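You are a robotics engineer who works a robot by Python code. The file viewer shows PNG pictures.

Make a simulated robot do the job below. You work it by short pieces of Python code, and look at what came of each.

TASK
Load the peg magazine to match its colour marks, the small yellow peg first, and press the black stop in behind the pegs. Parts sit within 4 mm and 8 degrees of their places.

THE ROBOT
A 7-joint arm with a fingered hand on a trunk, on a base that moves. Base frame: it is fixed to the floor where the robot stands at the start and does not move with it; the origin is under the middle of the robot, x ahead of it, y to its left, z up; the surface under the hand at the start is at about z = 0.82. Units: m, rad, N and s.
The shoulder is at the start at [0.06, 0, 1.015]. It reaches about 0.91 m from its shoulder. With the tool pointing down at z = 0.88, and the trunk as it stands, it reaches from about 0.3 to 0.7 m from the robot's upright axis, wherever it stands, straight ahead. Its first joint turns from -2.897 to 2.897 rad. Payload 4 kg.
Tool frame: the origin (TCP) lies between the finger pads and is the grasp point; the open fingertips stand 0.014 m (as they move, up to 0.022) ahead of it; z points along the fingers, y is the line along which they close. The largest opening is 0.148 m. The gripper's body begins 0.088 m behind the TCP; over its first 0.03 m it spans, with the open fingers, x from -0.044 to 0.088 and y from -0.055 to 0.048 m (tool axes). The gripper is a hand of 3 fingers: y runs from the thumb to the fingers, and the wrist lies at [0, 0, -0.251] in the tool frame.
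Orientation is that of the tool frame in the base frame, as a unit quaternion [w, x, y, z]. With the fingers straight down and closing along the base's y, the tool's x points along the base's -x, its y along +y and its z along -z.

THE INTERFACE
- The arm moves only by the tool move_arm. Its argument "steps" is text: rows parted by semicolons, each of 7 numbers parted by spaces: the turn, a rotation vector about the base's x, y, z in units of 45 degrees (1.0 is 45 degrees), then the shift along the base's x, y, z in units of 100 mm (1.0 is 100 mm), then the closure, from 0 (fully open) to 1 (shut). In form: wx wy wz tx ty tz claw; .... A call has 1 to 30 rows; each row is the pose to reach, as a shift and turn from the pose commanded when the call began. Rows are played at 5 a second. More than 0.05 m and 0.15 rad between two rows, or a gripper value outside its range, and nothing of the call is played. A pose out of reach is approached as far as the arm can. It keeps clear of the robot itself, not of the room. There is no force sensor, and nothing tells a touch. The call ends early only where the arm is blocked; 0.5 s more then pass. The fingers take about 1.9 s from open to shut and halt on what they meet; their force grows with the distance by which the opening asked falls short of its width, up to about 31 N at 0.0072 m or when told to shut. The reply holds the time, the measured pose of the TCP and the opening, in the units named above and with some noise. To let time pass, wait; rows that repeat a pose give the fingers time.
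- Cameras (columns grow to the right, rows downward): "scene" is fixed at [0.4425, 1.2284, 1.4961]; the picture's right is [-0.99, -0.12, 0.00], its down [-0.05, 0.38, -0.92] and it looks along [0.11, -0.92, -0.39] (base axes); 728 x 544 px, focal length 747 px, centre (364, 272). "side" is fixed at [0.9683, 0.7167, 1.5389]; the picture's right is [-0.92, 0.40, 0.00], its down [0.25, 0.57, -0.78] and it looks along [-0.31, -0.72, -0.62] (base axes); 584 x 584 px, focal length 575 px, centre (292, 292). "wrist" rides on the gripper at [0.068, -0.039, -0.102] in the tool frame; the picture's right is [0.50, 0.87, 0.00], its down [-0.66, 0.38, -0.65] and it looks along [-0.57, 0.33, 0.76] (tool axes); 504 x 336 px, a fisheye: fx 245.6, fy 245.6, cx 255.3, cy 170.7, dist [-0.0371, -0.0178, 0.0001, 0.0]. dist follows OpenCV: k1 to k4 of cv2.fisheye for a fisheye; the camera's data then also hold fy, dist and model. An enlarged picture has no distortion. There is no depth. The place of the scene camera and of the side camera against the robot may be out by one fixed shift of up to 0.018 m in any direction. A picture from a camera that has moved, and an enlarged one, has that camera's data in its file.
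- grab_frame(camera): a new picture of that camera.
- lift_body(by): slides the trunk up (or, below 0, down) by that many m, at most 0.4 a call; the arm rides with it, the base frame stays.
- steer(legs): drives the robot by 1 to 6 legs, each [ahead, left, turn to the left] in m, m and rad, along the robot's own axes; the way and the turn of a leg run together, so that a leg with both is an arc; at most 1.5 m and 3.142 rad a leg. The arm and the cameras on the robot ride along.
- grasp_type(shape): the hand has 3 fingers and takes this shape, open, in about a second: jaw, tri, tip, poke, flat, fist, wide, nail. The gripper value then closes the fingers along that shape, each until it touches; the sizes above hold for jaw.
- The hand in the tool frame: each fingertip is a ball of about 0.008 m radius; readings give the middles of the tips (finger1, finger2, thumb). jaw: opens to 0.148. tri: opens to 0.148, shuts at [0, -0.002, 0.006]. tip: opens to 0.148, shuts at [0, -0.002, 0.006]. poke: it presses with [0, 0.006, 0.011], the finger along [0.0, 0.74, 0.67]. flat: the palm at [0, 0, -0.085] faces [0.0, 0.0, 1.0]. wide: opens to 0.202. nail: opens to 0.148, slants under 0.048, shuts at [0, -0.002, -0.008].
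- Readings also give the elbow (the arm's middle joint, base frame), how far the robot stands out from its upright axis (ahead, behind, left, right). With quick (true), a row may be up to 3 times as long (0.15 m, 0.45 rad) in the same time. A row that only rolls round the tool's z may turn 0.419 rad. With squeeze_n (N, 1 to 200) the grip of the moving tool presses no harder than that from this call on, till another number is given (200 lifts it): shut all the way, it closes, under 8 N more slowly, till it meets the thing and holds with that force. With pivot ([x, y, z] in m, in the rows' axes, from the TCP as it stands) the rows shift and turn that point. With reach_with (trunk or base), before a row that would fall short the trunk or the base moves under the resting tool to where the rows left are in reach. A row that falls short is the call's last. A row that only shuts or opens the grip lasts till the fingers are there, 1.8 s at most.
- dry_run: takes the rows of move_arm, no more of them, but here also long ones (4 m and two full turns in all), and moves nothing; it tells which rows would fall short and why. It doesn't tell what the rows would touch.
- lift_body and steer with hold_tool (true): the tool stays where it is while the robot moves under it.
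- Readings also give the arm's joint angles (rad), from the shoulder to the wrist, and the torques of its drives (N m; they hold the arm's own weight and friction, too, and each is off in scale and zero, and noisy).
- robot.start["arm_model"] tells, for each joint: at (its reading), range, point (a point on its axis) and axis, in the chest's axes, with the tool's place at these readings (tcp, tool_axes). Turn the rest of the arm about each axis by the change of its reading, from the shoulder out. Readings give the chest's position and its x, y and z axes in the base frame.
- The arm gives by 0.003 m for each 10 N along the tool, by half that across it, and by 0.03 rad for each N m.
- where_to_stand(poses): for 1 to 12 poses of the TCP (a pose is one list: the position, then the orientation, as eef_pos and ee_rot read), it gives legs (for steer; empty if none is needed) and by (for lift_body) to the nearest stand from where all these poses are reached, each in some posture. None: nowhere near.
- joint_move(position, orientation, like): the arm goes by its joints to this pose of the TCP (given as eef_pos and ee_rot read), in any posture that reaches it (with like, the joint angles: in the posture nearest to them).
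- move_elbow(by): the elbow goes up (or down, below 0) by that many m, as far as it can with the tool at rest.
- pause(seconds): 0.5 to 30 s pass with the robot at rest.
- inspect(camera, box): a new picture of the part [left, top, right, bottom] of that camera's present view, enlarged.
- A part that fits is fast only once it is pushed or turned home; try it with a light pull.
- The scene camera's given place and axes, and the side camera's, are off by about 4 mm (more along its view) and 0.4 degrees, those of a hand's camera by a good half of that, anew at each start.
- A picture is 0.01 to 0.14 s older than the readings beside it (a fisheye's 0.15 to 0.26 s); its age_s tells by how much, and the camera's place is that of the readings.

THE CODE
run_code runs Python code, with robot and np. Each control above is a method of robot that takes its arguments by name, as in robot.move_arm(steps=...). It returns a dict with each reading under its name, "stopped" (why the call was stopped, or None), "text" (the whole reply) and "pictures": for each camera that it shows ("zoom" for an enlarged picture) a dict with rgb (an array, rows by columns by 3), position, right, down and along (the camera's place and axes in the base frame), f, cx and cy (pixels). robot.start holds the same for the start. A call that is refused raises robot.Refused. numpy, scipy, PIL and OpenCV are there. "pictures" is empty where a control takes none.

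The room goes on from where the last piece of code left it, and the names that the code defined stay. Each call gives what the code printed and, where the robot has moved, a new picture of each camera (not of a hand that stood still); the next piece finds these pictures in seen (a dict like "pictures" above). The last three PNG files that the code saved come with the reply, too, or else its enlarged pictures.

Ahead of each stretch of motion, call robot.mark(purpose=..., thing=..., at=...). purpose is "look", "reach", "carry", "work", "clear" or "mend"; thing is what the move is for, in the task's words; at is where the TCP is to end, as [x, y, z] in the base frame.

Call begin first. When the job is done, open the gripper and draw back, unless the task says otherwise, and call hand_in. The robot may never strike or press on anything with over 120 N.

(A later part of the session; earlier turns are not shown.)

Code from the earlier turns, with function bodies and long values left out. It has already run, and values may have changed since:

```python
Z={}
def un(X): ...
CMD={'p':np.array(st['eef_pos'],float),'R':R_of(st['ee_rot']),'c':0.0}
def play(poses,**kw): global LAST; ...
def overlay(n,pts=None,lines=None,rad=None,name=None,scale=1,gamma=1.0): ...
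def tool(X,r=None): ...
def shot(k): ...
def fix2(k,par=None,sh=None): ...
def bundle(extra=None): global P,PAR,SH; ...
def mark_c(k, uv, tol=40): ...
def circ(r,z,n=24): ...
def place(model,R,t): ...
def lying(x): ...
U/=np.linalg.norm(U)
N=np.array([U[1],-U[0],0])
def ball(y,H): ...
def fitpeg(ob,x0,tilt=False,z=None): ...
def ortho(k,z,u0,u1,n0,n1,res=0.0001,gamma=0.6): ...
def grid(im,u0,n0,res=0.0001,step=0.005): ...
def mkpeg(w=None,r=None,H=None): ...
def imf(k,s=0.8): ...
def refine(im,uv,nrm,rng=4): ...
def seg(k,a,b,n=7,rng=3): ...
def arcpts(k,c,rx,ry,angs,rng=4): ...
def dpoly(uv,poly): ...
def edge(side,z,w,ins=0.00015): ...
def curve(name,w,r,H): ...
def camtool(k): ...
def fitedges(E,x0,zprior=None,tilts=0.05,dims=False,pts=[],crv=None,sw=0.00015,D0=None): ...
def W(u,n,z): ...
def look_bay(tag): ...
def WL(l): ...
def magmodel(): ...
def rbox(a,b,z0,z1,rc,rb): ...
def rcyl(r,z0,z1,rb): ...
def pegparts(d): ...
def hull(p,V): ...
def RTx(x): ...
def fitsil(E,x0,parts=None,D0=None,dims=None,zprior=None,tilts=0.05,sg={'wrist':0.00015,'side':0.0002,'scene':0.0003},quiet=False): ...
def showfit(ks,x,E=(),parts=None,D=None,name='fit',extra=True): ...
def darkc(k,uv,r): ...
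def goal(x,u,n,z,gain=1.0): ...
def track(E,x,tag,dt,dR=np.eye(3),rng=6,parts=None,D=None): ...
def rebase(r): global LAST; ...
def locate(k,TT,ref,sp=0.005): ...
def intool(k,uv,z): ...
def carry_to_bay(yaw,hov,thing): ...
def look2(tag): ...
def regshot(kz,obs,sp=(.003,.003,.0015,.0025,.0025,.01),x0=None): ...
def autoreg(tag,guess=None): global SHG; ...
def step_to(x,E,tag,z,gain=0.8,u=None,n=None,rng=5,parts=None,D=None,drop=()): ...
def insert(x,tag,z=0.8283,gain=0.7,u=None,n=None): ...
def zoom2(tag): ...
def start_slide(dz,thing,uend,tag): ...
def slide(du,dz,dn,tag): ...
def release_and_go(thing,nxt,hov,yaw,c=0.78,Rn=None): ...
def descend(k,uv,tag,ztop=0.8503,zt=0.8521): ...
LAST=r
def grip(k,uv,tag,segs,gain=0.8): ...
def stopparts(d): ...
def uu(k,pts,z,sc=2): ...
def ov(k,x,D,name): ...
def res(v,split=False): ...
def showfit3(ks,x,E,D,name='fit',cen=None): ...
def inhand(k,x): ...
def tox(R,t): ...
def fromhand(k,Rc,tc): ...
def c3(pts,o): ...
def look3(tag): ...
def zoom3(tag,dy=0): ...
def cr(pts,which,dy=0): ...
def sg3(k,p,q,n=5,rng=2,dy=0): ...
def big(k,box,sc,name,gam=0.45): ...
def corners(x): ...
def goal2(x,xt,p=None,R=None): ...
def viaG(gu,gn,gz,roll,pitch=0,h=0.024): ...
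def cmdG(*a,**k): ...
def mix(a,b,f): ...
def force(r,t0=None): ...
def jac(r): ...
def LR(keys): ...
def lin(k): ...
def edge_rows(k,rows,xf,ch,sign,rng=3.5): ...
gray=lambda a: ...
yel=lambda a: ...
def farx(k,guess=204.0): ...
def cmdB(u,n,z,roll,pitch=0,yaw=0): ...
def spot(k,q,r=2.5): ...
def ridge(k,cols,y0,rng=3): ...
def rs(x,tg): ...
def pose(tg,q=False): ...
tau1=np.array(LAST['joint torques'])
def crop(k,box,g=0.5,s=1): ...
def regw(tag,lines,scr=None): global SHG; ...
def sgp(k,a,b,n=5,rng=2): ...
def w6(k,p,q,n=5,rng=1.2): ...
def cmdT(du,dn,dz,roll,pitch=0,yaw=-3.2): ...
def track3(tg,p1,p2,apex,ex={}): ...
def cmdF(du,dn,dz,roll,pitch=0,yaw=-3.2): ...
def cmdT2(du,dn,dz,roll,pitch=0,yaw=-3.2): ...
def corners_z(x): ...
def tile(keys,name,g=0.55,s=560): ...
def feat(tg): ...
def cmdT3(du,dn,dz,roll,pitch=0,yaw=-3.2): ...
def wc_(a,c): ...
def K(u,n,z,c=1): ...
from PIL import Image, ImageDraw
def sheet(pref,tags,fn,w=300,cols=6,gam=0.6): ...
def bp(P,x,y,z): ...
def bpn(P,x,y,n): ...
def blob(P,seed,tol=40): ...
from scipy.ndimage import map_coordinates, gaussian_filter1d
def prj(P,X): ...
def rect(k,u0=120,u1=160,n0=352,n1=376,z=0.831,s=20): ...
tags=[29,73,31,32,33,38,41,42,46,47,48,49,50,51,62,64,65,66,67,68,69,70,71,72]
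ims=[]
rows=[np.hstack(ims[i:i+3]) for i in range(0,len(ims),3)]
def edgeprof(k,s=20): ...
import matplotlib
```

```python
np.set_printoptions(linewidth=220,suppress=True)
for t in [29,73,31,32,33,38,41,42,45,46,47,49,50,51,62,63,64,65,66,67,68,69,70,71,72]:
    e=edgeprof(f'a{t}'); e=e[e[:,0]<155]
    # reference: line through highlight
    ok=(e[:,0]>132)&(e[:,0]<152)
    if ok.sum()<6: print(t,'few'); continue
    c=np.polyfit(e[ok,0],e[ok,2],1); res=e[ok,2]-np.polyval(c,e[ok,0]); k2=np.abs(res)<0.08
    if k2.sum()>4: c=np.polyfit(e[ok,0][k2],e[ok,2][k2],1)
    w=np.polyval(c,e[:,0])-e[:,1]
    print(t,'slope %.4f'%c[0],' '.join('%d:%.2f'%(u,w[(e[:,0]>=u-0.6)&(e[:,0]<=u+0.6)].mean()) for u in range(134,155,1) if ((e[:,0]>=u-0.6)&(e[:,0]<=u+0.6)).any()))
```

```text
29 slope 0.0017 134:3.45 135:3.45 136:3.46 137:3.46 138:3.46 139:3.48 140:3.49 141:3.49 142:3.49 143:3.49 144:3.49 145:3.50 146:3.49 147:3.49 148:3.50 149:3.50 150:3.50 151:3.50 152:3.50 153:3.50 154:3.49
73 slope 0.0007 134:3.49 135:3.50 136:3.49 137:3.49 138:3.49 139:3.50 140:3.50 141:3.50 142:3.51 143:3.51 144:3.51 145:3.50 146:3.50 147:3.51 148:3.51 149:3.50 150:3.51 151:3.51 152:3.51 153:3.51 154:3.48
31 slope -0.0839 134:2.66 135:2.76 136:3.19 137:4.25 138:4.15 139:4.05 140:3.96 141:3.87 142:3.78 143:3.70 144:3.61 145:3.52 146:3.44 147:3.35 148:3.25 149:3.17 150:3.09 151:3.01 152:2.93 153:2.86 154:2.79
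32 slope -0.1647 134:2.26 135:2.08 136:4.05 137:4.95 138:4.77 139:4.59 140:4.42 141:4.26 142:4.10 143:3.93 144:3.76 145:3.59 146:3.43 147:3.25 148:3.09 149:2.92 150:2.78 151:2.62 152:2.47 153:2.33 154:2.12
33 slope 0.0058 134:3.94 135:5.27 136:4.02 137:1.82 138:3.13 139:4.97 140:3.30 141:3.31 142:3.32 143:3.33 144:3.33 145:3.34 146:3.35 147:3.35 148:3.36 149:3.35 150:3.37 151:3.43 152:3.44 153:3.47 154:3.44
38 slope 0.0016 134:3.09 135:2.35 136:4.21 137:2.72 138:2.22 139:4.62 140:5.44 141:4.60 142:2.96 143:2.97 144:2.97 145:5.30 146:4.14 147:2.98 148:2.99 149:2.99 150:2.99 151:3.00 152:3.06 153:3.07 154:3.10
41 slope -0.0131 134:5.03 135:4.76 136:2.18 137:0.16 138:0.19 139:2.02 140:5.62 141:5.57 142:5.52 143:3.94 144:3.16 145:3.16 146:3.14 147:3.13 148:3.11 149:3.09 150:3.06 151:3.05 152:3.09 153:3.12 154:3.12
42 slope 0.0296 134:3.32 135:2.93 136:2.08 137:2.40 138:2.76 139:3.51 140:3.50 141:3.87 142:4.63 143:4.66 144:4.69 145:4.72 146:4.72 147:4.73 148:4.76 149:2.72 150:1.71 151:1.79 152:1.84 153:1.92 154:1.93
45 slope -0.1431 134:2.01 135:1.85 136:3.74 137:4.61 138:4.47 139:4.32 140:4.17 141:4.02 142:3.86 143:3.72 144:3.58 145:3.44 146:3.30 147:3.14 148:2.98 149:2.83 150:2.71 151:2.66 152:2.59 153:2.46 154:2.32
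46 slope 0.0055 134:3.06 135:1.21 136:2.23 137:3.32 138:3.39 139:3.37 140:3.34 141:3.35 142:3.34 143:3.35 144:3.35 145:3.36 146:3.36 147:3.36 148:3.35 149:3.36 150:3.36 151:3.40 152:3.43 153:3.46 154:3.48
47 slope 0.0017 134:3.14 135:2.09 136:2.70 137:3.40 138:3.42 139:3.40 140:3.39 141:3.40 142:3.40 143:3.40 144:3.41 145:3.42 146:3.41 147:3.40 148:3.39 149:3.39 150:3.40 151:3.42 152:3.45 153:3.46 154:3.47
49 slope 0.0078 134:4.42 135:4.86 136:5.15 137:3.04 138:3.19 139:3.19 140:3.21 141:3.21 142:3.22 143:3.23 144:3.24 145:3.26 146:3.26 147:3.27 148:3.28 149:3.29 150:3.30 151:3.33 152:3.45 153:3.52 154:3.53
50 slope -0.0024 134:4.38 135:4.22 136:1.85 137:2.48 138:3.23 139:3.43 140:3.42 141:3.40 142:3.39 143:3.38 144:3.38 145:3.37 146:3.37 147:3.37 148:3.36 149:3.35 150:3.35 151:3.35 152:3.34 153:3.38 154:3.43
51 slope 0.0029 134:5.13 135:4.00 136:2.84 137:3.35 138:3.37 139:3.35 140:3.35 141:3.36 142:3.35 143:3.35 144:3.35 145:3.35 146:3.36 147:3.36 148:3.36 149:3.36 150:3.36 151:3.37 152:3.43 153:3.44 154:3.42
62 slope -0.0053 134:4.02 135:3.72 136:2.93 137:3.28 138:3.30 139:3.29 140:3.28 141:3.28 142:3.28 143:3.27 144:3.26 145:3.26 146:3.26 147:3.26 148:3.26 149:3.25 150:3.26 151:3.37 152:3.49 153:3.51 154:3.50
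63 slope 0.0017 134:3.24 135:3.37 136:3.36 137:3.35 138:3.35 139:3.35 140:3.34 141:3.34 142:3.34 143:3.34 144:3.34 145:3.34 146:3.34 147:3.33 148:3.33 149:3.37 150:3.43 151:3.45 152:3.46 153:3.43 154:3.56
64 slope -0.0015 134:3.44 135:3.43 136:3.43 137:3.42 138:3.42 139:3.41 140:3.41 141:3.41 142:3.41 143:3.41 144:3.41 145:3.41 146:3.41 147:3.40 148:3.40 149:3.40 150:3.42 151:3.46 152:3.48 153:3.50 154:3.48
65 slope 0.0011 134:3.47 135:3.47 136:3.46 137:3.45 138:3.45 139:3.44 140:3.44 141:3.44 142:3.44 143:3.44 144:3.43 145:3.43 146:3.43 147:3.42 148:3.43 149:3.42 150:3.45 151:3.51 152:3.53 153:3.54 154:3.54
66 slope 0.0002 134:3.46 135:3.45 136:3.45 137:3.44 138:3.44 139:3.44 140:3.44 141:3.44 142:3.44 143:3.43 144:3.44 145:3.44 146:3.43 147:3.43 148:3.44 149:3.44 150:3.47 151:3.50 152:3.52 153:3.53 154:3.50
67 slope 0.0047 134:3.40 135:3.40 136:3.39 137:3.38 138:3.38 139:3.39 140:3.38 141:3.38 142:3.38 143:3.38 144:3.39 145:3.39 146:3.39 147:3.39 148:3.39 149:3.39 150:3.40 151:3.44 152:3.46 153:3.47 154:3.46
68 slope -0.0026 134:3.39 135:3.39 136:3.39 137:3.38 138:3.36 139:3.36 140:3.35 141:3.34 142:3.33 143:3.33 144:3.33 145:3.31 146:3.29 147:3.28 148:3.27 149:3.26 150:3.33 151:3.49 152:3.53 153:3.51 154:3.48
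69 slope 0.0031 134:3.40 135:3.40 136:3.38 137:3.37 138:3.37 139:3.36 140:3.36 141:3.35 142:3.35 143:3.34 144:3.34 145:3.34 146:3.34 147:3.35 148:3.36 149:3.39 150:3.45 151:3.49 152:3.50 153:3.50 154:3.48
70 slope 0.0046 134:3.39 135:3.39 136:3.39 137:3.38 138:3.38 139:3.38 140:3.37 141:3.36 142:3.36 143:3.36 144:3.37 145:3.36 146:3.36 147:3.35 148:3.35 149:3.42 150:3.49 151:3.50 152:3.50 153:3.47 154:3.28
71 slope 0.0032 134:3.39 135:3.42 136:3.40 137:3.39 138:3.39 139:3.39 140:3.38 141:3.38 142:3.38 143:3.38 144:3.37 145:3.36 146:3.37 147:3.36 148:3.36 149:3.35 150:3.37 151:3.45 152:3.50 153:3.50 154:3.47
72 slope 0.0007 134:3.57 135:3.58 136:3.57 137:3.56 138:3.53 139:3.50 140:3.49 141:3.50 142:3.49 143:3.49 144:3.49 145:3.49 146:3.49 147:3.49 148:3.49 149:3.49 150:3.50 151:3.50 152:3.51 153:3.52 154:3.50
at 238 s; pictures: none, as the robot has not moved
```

```python
def rimg(k,u0,u1,n0,n1,z,s=24,gam=0.55,grid=True):
    a=rect(k,u0=u0,u1=u1,n0=n0,n1=n1,z=z,s=s); a=(255*(np.clip(a,0,255)/255)**gam).astype('uint8'); im=Image.fromarray(a); d=ImageDraw.Draw(im)
    for u in range(int(np.ceil(u0/5)*5),int(u1),5): d.line([((u-u0)*s,0),((u-u0)*s,12)],fill=(255,0,0)); d.text(((u-u0)*s+2,12),str(u),fill=(255,0,0))
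    for n in range(int(np.ceil(n0/5)*5),int(n1),5): d.line([(0,(n1-n)*s),(12,(n1-n)*s)],fill=(255,0,0)); d.text((14,(n1-n)*s-5),str(n),fill=(255,0,0))
    return im
rimg('a28',95,162,326,370,0.831,s=22).save('/tmp/sh1.png')
rimg('a77',105,162,326,372,0.831,s=22,gam=0.4).save('/tmp/sh2.png')
for k in ['a28','a29','a73','a77','a81']:
    p=Z[k]['position']; print(k,round(p@U*1e3,1),round(p@N*1e3,1),round(p[2]*1e3,1),Z[k]['f'])
```

```text
a28 153.4 279.2 985.9 899.0
a29 179.2 276.1 974.1 1082.9
a73 179.3 276.3 962.9 1082.9
a77 209.7 387.1 974.6 1082.9
a81 209.4 389.6 956.3 1082.9
at 238 s; pictures: sh1.png, sh2.png
```

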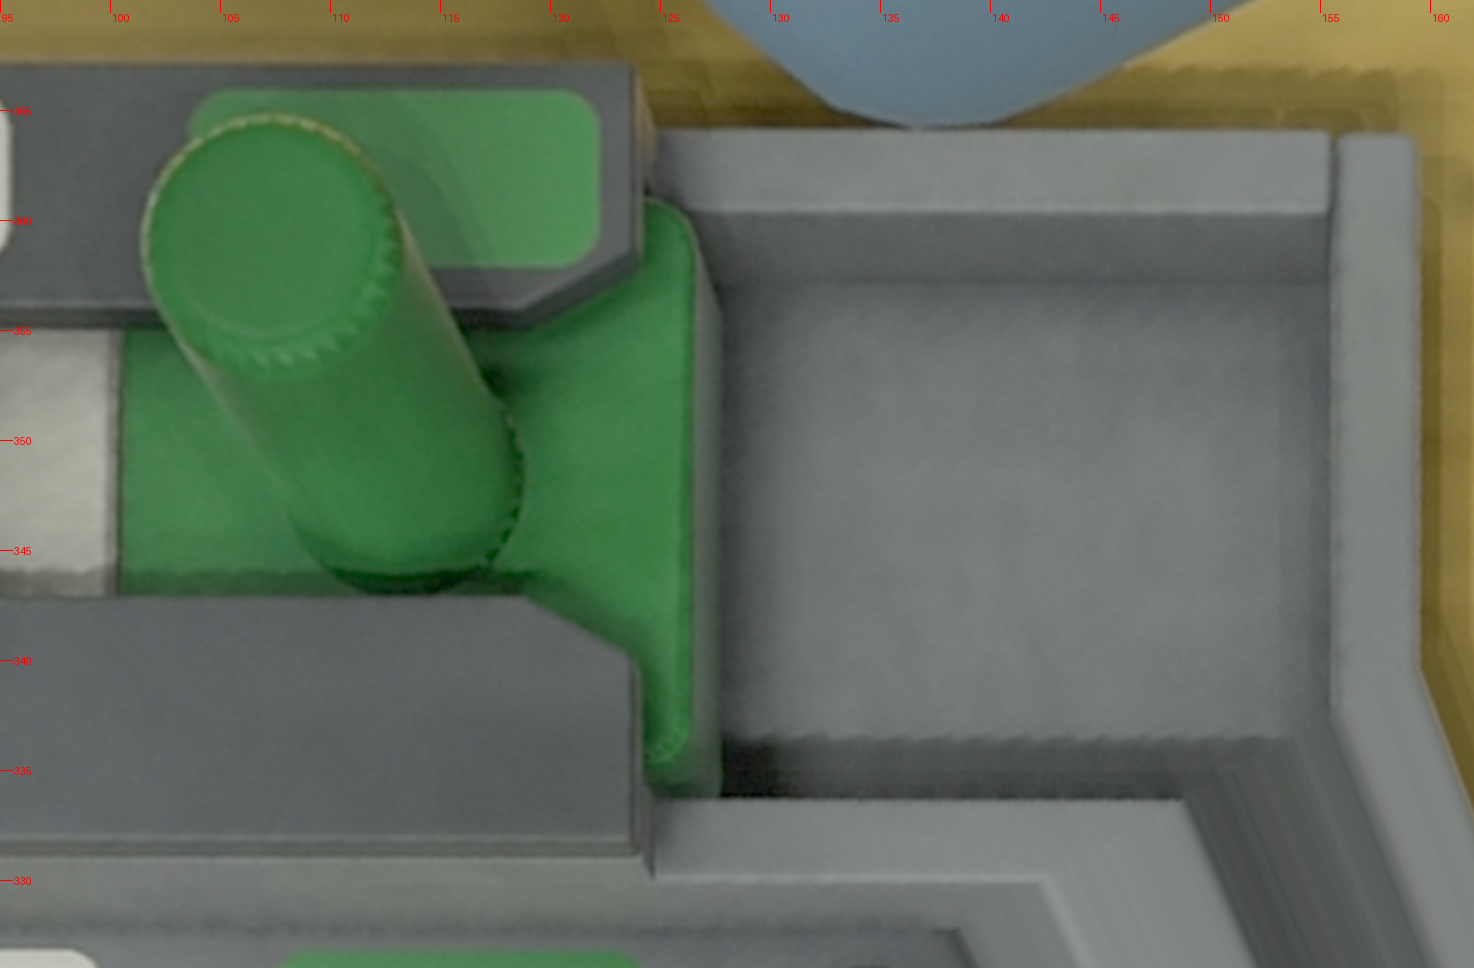

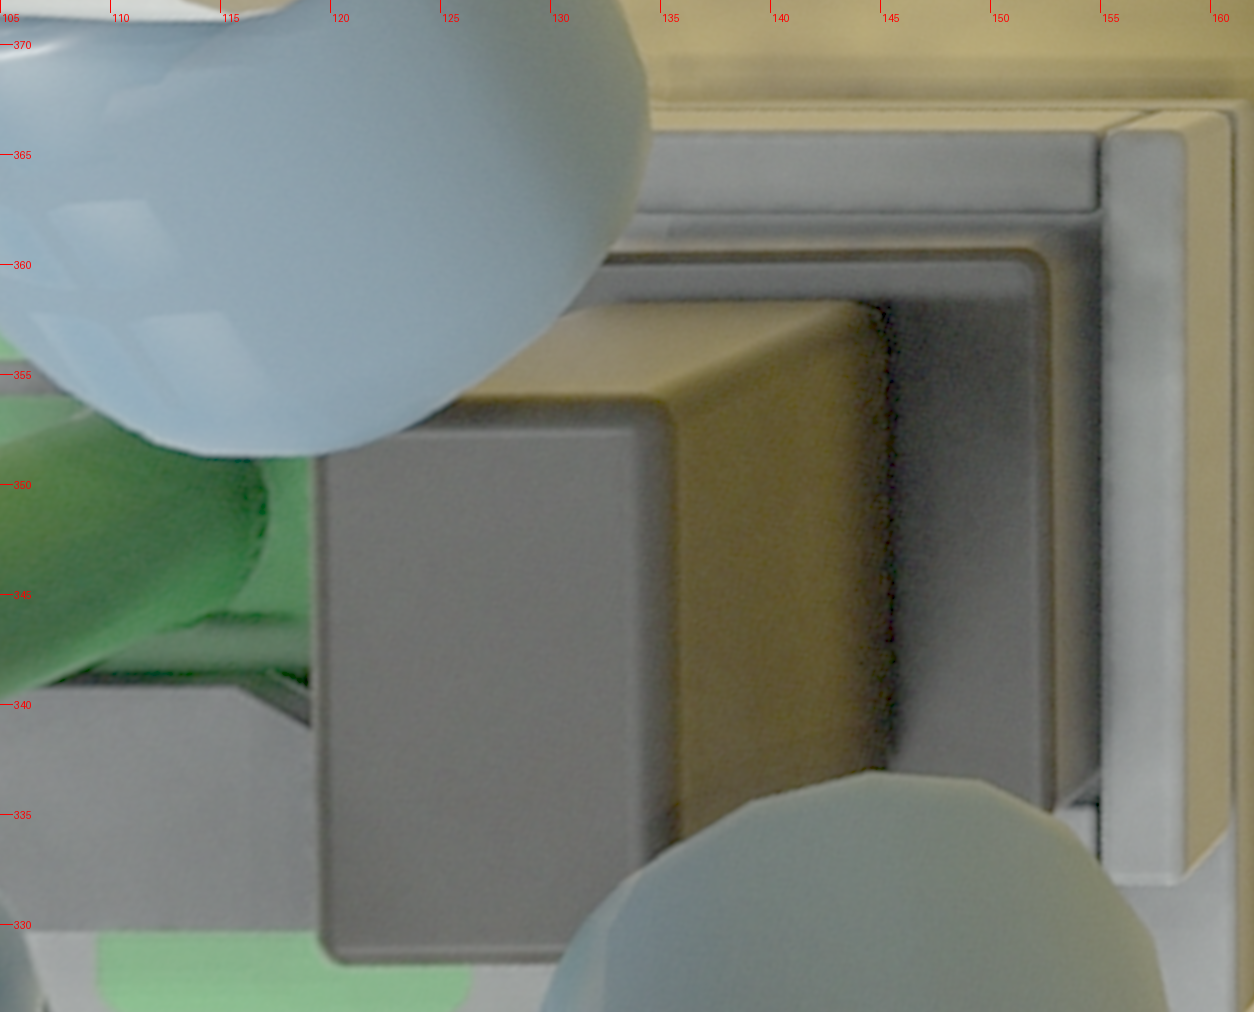

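```python
import inspect as _i
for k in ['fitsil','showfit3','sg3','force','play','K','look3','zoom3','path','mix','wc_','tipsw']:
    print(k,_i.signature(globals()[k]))
look3('83')
print({k:(np.round(v,4) if isinstance(v,np.ndarray) else v) for k,v in CMD.items()})
print([k for k in LAST.keys()])
print(np.round(un(np.array(LAST['eef_pos'])),4), LAST.get('opening'), force(LAST,tau1))
rimg('a83',110,162,326,372,0.831,s=22,gam=0.4).save('/tmp/sh2.png')
```

```text
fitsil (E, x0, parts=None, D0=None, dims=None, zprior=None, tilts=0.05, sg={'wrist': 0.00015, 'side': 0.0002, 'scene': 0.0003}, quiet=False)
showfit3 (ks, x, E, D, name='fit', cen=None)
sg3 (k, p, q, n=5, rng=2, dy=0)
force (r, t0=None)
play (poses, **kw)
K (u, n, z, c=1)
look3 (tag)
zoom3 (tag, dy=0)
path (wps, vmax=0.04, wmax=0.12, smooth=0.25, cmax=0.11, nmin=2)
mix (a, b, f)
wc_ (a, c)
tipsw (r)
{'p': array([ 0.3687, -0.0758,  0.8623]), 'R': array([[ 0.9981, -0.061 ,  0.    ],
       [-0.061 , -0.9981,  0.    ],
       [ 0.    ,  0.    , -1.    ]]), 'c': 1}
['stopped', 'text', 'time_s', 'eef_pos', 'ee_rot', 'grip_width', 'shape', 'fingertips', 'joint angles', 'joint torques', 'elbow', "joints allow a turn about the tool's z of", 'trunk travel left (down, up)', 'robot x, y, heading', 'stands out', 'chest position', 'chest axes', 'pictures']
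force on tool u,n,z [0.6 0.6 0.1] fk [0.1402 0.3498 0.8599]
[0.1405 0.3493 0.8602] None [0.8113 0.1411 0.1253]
at 238 s; pictures: a83.png, s83.png, sh2.png
```

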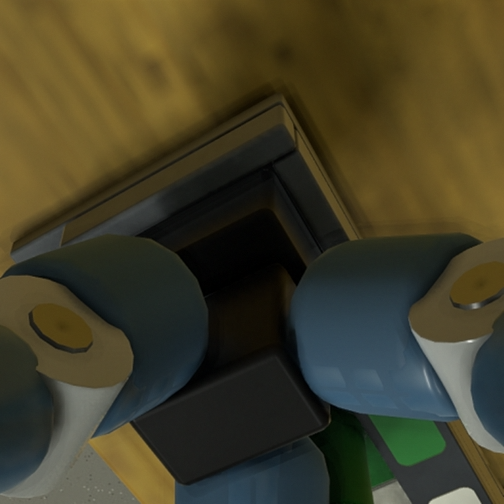

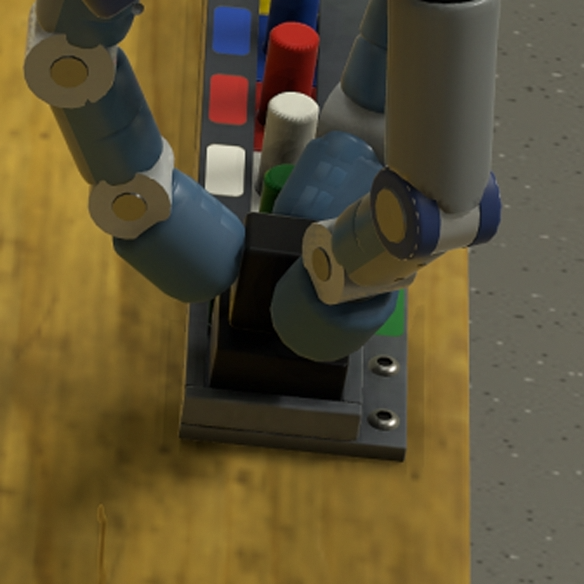

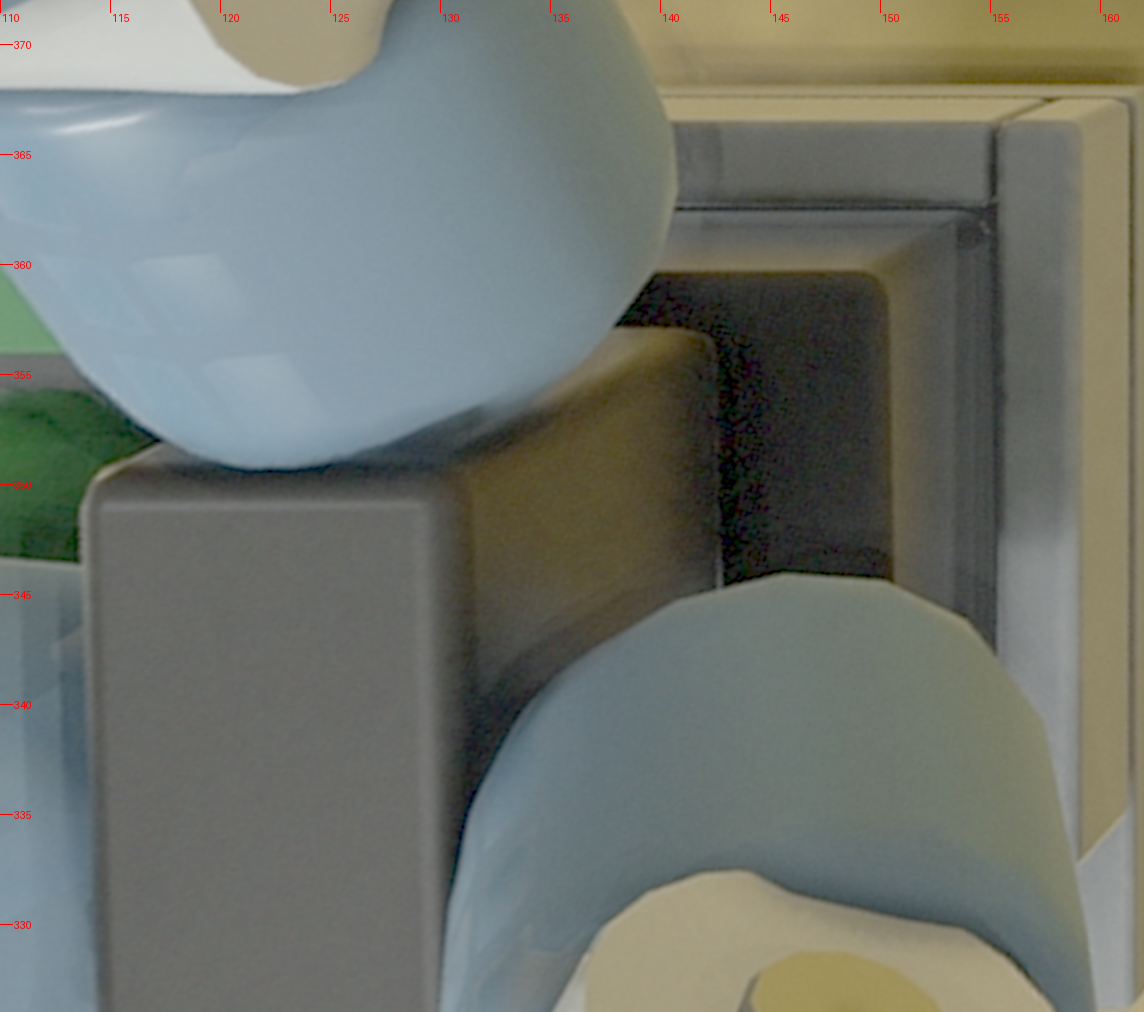

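```python
robot.mark(purpose='work',thing='black stop',at=[float(x) for x in K(137.8,350.0,858.5,1)[0]])
r=play([K(138.1,350.0,861.0,1),K(137.8,350.0,859.3,1),K(137.8,350.0,858.0,1)],squeeze_n=8)
print(r['stopped'],np.round(un(np.array(LAST['eef_pos'])),4),force(LAST,tau1))
r=play([K(137.8,350.0,856.5,1),K(137.8,350.0,854.0,1),K(137.8,350.0,851.5,1)],squeeze_n=25)
print(r['stopped'],np.round(un(np.array(LAST['eef_pos'])),4),force(LAST,tau1))
look3('84')
print(spot('c84',cr([(1050,484)],'c')[0]))
rimg('a84',110,162,326,372,0.831,s=22,gam=0.4).save('/tmp/sh2.png')
```

```text
t 238.9 stopped None pos [ 0.3694 -0.0749  0.8556] un [0.1397 0.3501 0.8556] err mm [ 1.0946  1.5196 -2.4   ] yaw -93.09 z [-0.0042 -0.0059 -1.    ] w 0.0154
 tips [[0.0121, 0.0071, 0.0056], [-0.0124, 0.0082, 0.0061], [0.0005, -0.0151, 0.0056]] 
 q [0.604, 1.1, -0.923, 1.658, 1.056, 0.953, -0.883] tau [-0.24, -17.41, -5.02, -3.06, -0.05, 0.08, 0.04] chest [0.4309, 0.4444, 1.1442] robot [0.431, 0.4444, -0.574]
force on tool u,n,z [ 0.1  0.4 -1.1] fk [0.1396 0.351  0.8554]
None [0.1397 0.3501 0.8556] [ 0.3816 -0.1119 -1.0818]
t 239.8 stopped None pos [ 0.3699 -0.0756  0.8536] un [0.1394 0.3509 0.8536] err mm [1.5946 0.8196 2.1   ] yaw -93.09 z [-0.0043 -0.0099 -0.9999] w 0.0154
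 tips [[0.0097, 0.0057, 0.0044], [-0.011, 0.0083, 0.0053], [0.0, -0.0133, 0.0037]] 
 q [0.607, 1.105, -0.918, 1.655, 1.058, 0.946, -0.883] tau [0.85, -11.35, -2.81, -1.24, -0.17, -0.71, 0.01] chest [0.431, 0.4452, 1.145] robot [0.431, 0.4444, -0.574]
force on tool u,n,z [ 3.1  2.  13.7] fk [0.1392 0.3507 0.8539]
None [0.1394 0.3509 0.8536] [ 3.3503  1.4797 13.7087]
[273.0548 380.9082]
at 240 s; pictures: scene, wrist, side, a84.png, s84.png, sh2.png
```

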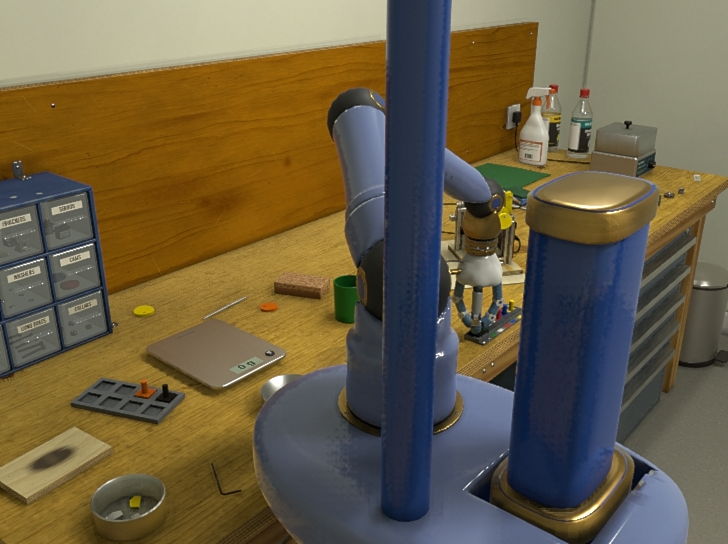

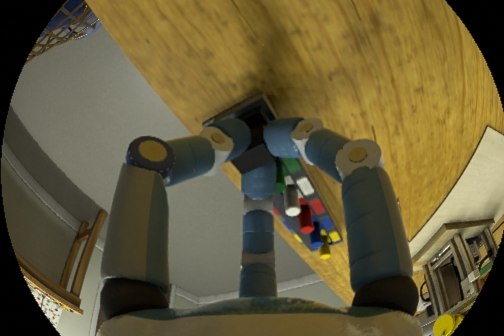

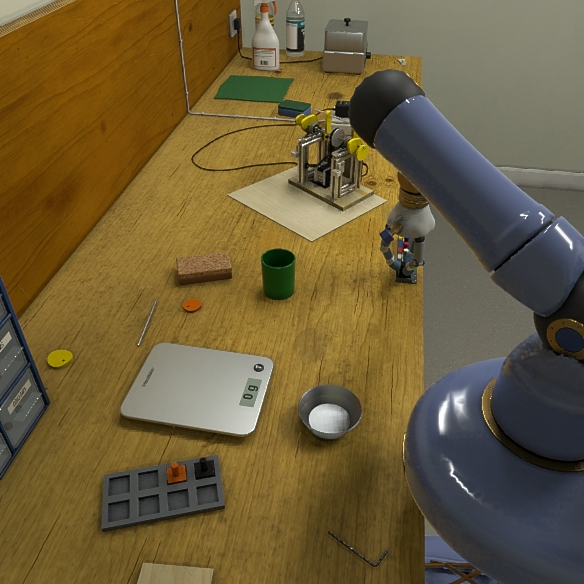

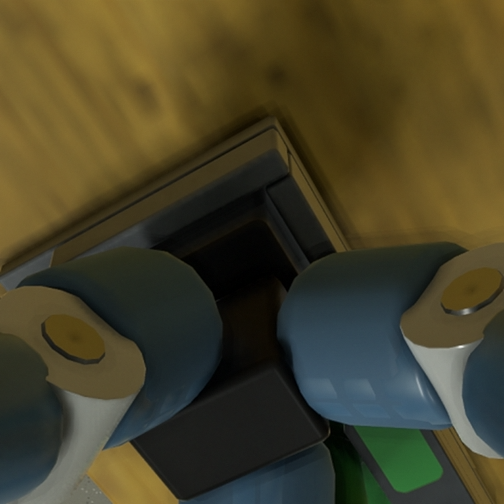

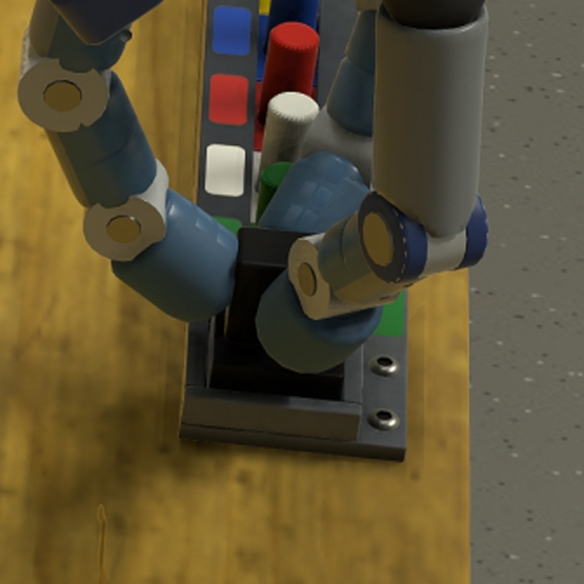

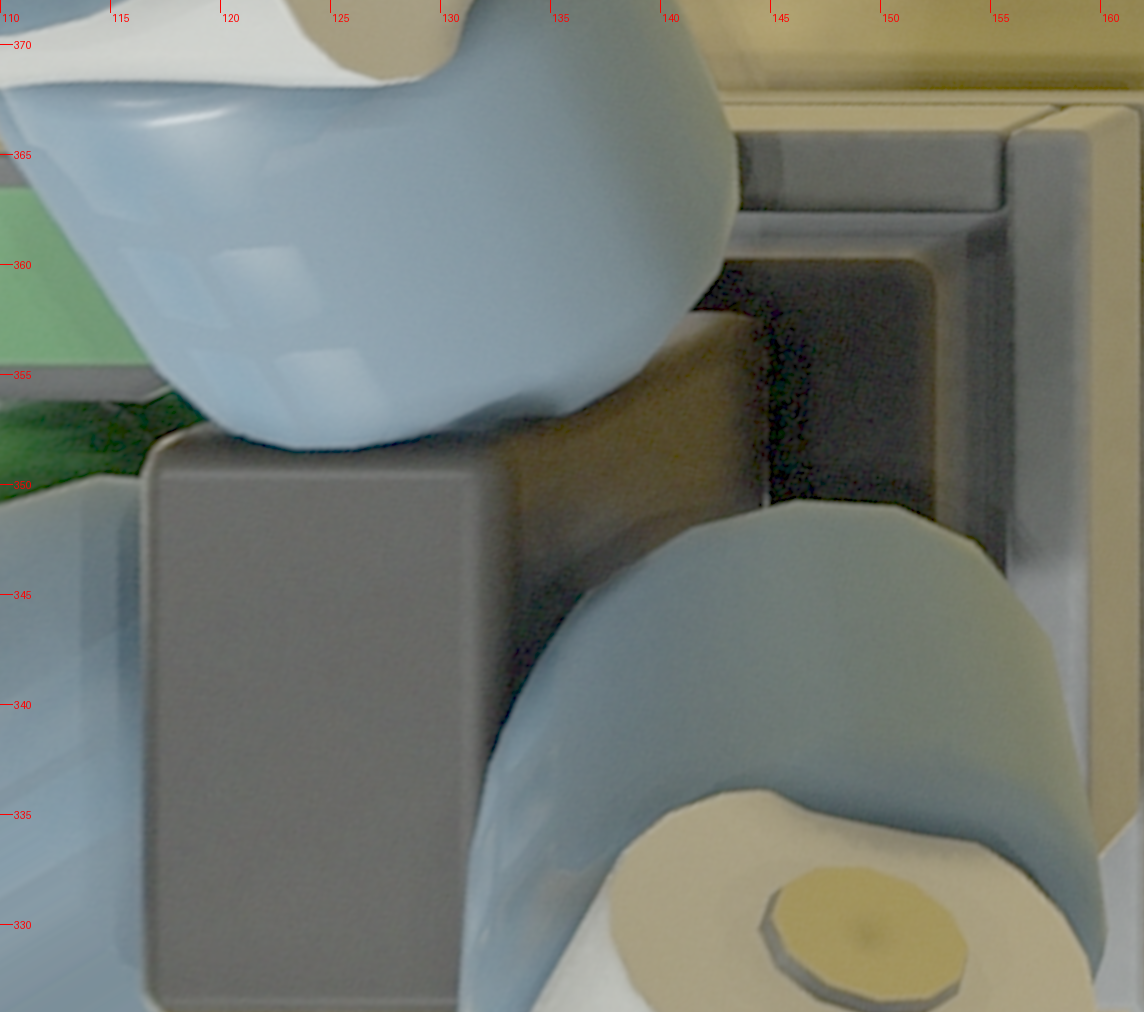

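```python
r=robot.inspect(camera='side',box=[155,440,235,500]); a=r['pictures']['zoom']['rgb']; Image.fromarray((255*(a/255.)**0.6).astype('uint8')).resize((900,900),Image.BICUBIC).save('/tmp/sh1.png')
r=robot.inspect(camera='scene',box=[120,365,195,420]); a=r['pictures']['zoom']['rgb']; Image.fromarray((255*(a/255.)**0.6).astype('uint8')).save('/tmp/sh2.png')
```

```text
at 240 s; pictures: sh1.png, sh2.png
```

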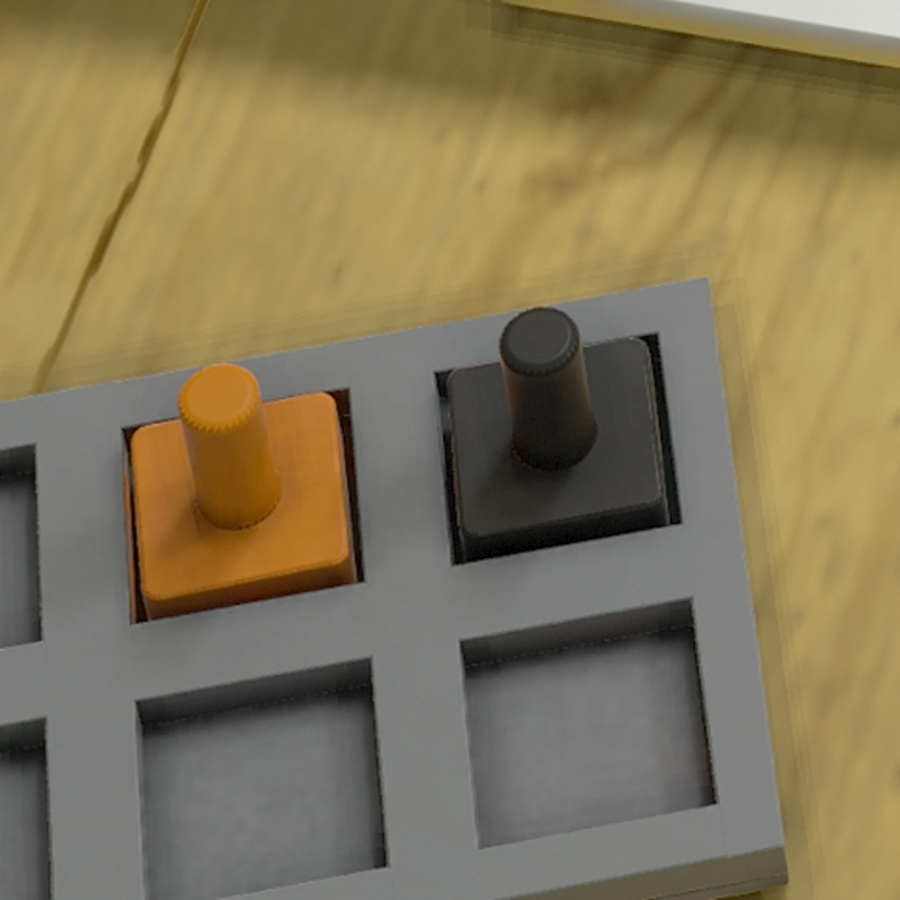

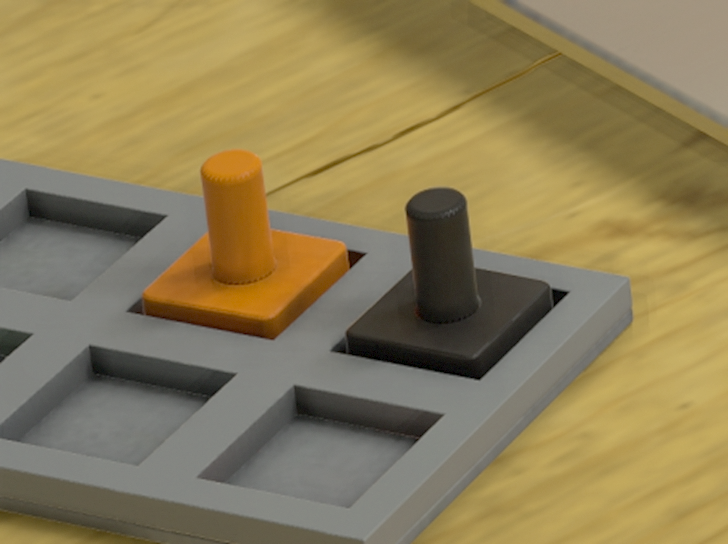

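```python
r=play([K(137.9,350.0,849.0,1),K(138.0,350.0,846.0,1),K(138.0,350.0,845.0,1)],squeeze_n=25)
look3('85')
print(spot('c85',cr([(1050,484)],'c')[0]), spot('c85',np.array([273.0,380.9])))
```

```text
t 240.7 stopped None pos [ 0.3702 -0.0764  0.8535] un [0.1389 0.3516 0.8535] err mm [ 1.785  -0.1477  8.5   ] yaw -93.09 z [-0.0063 -0.0098 -0.9999] w 0.0165
 tips [[0.0097, 0.0057, 0.0044], [-0.0108, 0.0071, 0.0039], [0.0, -0.0133, 0.0037]] 
 q [0.609, 1.107, -0.915, 1.653, 1.059, 0.942, -0.883] tau [2.02, -5.04, -0.13, 0.09, -0.32, -0.82, -0.03] chest [0.431, 0.448, 1.1449] robot [0.431, 0.4444, -0.574]
[273.256  380.9521] [273.2535 380.9555]
at 241 s; pictures: scene, wrist, side, a85.png, s85.png
```

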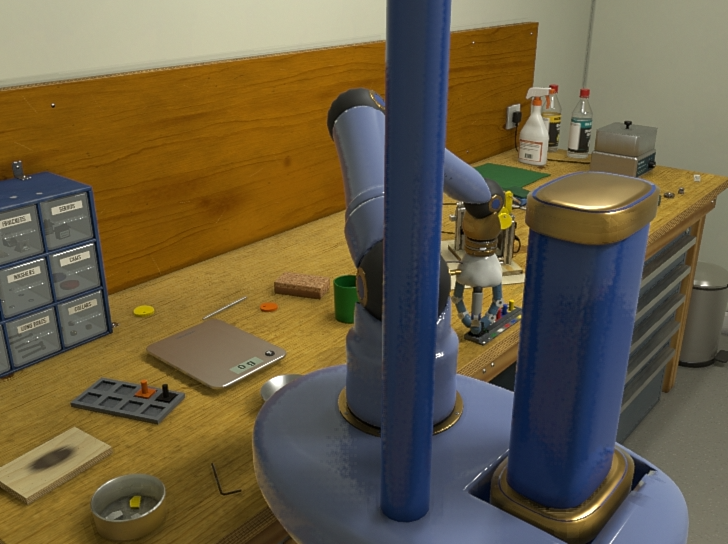

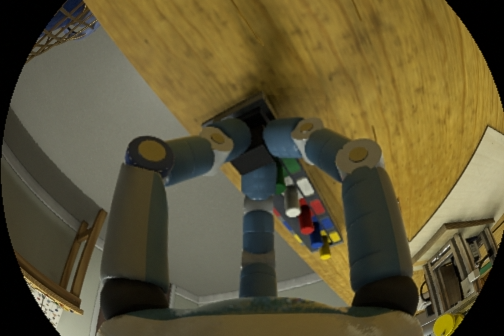

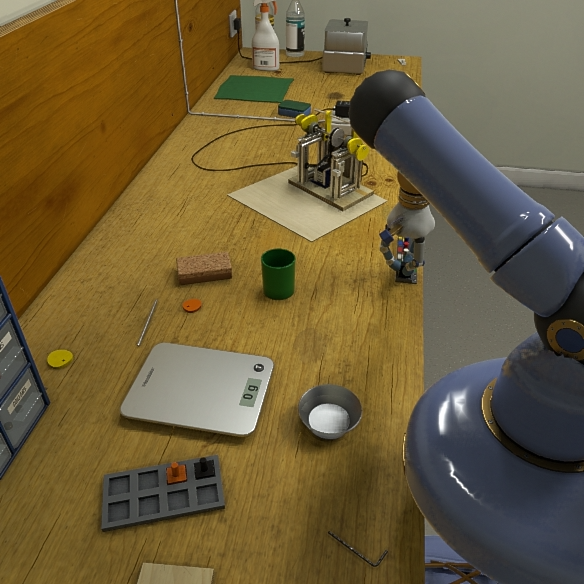

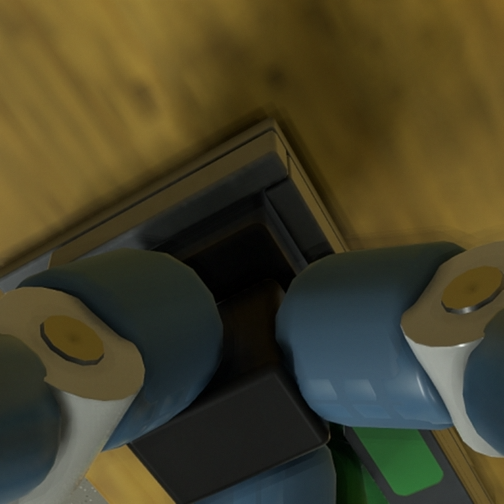

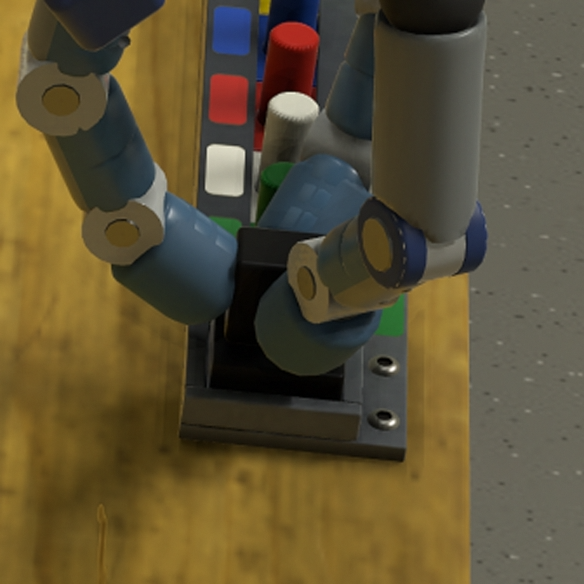

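```python
robot.mark(purpose='clear',thing='black stop',at=[float(x) for x in K(138.5,350.0,880,1)[0]])
r=play([K(137.9,350.0,850.5,1),K(137.8,350.0,855.6,1),K(137.8,350.0,855.8,0.92),K(138.0,350.0,855.8,0.84),K(138.0,350.0,856.0,0.84),K(138.3,350.0,860,0.84),K(138.5,350.0,868,0.84),K(138.5,350.0,880,0.84)],squeeze_n=25)
look3('86')
print(spot('c86',np.array([273.0,380.9])))
rimg('a86',100,162,326,372,0.831,s=20,gam=0.45).save('/tmp/sh2.png')
```

```text
t 243.4 stopped None pos [ 0.3686 -0.0747  0.8768] un [0.1394 0.3493 0.8768] err mm [-0.0888  1.134  -3.2   ] yaw -93.09 z [-0.0042 -0.0079 -1.    ] w 0.0227
 tips [[0.0163, 0.0099, 0.0062], [-0.0158, 0.0105, 0.0061], [0.0001, -0.0184, 0.0068]] 
 q [0.583, 1.068, -0.963, 1.665, 1.033, 0.988, -0.873] tau [-0.4, -16.88, -4.89, -3.44, -0.07, 0.19, 0.05] chest [0.4305, 0.4452, 1.1446] robot [0.431, 0.4443, -0.574]
[271.0865 381.7295]
at 243 s; pictures: scene, wrist, side, a86.png, s86.png, sh2.png
```

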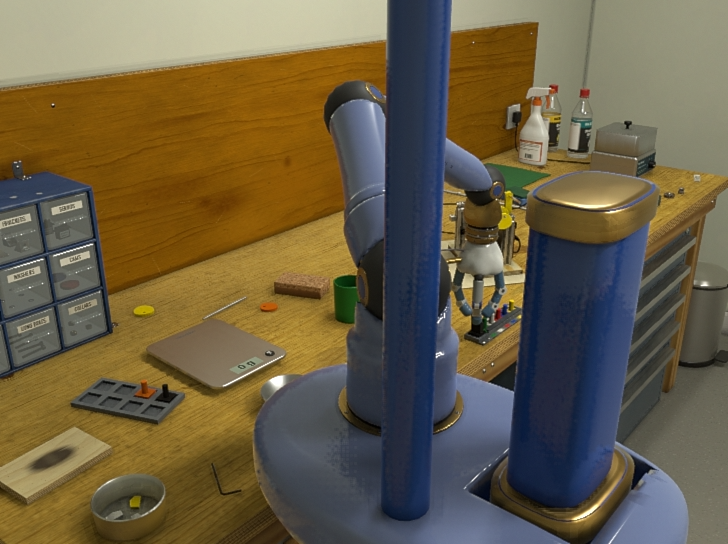

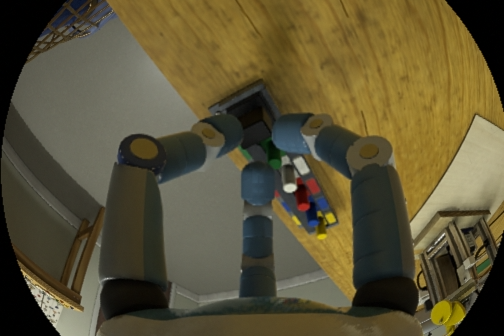

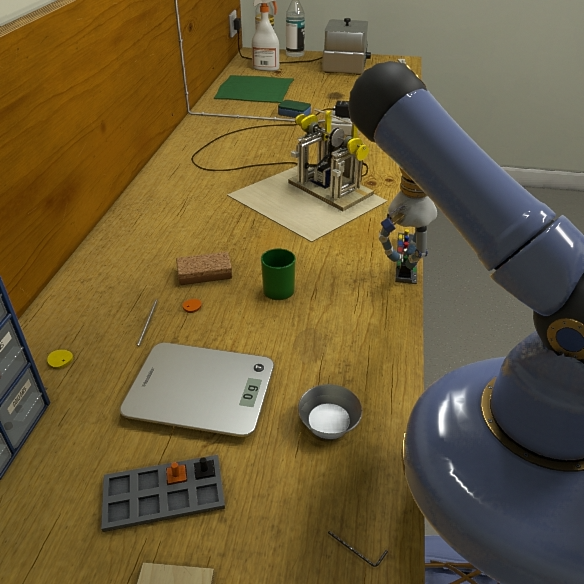

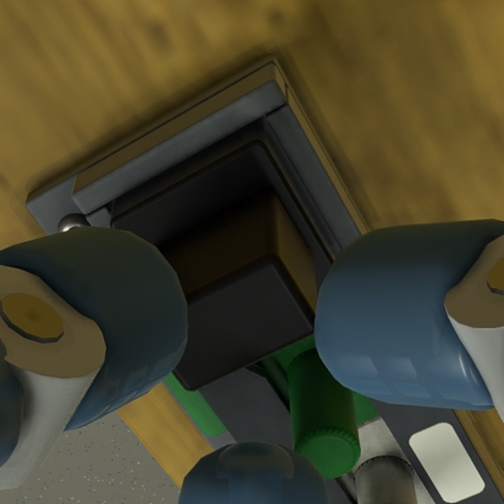

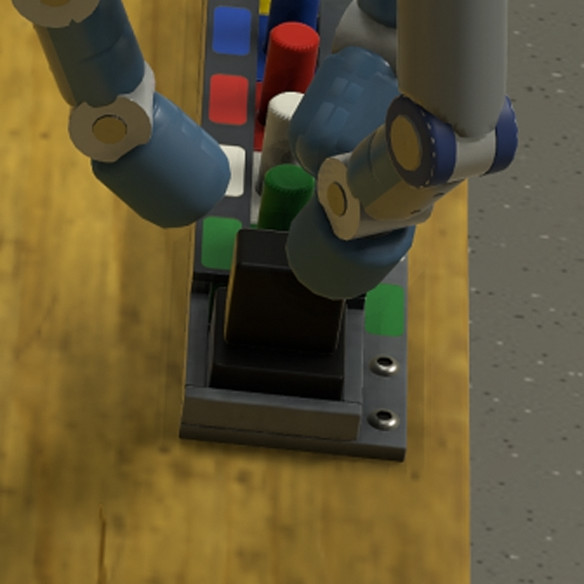

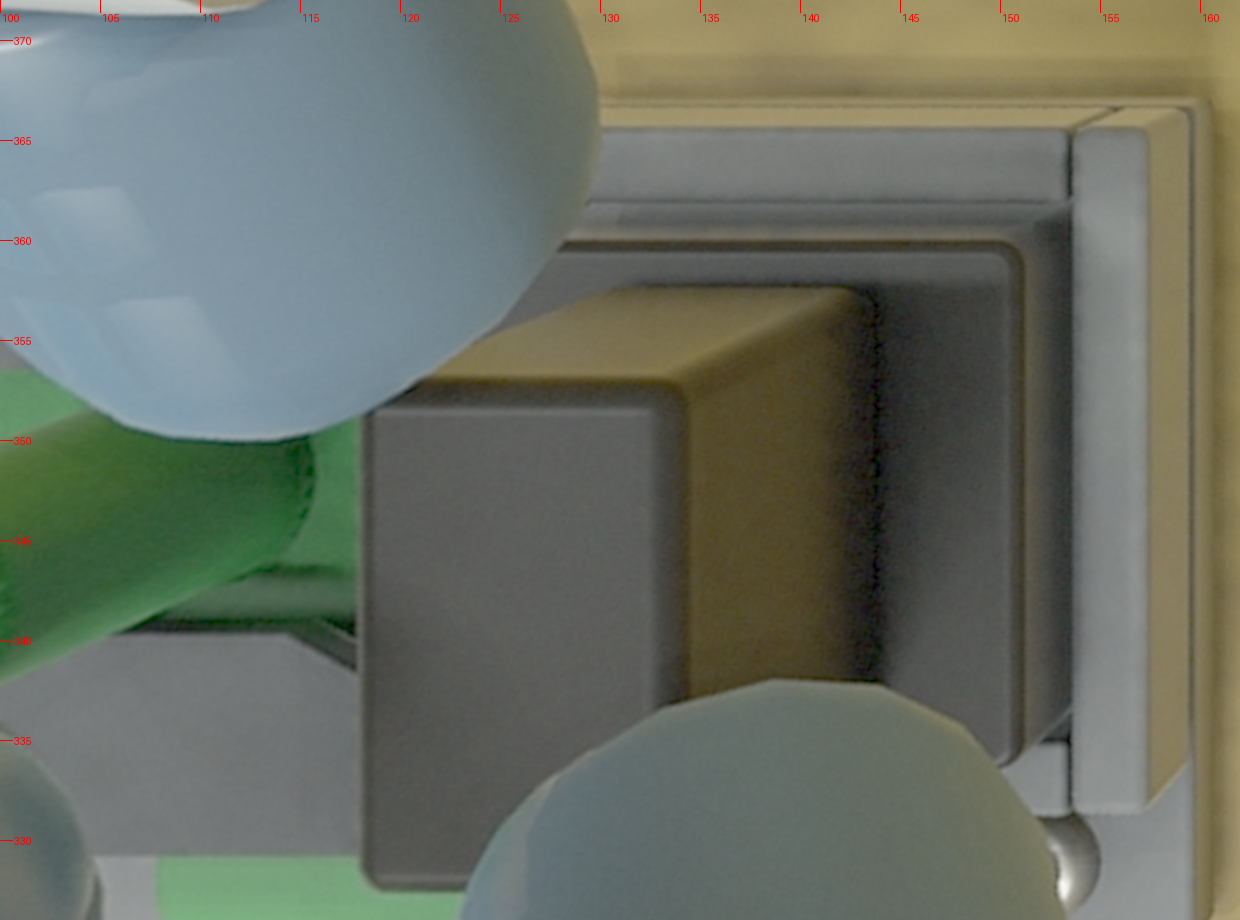

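```python
robot.mark(purpose='clear',thing='black stop',at=[float(x) for x in K(138.5,350.0,990,0)[0]])
zs=[890,905,922,940,957,972,984,990]; cs=[0.80,0.70,0.58,0.46,0.34,0.22,0.10,0.0]
r=play([K(138.5,350.0,z_,c_) for z_,c_ in zip(zs,cs)])
r=robot.inspect(camera='side',box=[372,215,442,290]); Z['fs']=r['pictures']['zoom']; Image.fromarray(Z['fs']['rgb']).resize((876,876),Image.BICUBIC).save('/tmp/sh1.png')
r=robot.inspect(camera='scene',box=[455,288,535,348]); Z['fc']=r['pictures']['zoom']; Image.fromarray((255*(Z['fc']['rgb']/255.)**0.75).astype('uint8')).resize((1092,816),Image.BICUBIC).save('/tmp/sh2.png')
```

```text
t 245.5 stopped None pos [ 0.3687 -0.0755  0.9879] un [0.1388 0.3498 0.9879] err mm [ 0.0112  0.334  -2.1   ] yaw -93.09 z [-0.0042 -0.0079 -1.    ] w 0.0987
 tips [[0.0484, 0.0283, 0.007], [-0.0496, 0.0277, 0.0073], [-0.0005, -0.0582, 0.0064]] 
 q [0.52, 0.897, -1.105, 1.625, 0.86, 1.169, -0.778] tau [0.27, -14.74, -4.53, -4.45, -0.03, 0.17, 0.02] chest [0.4306, 0.4445, 1.1449] robot [0.431, 0.4444, -0.574]
at 246 s; pictures: scene, wrist, side, sh1.png, sh2.png
```

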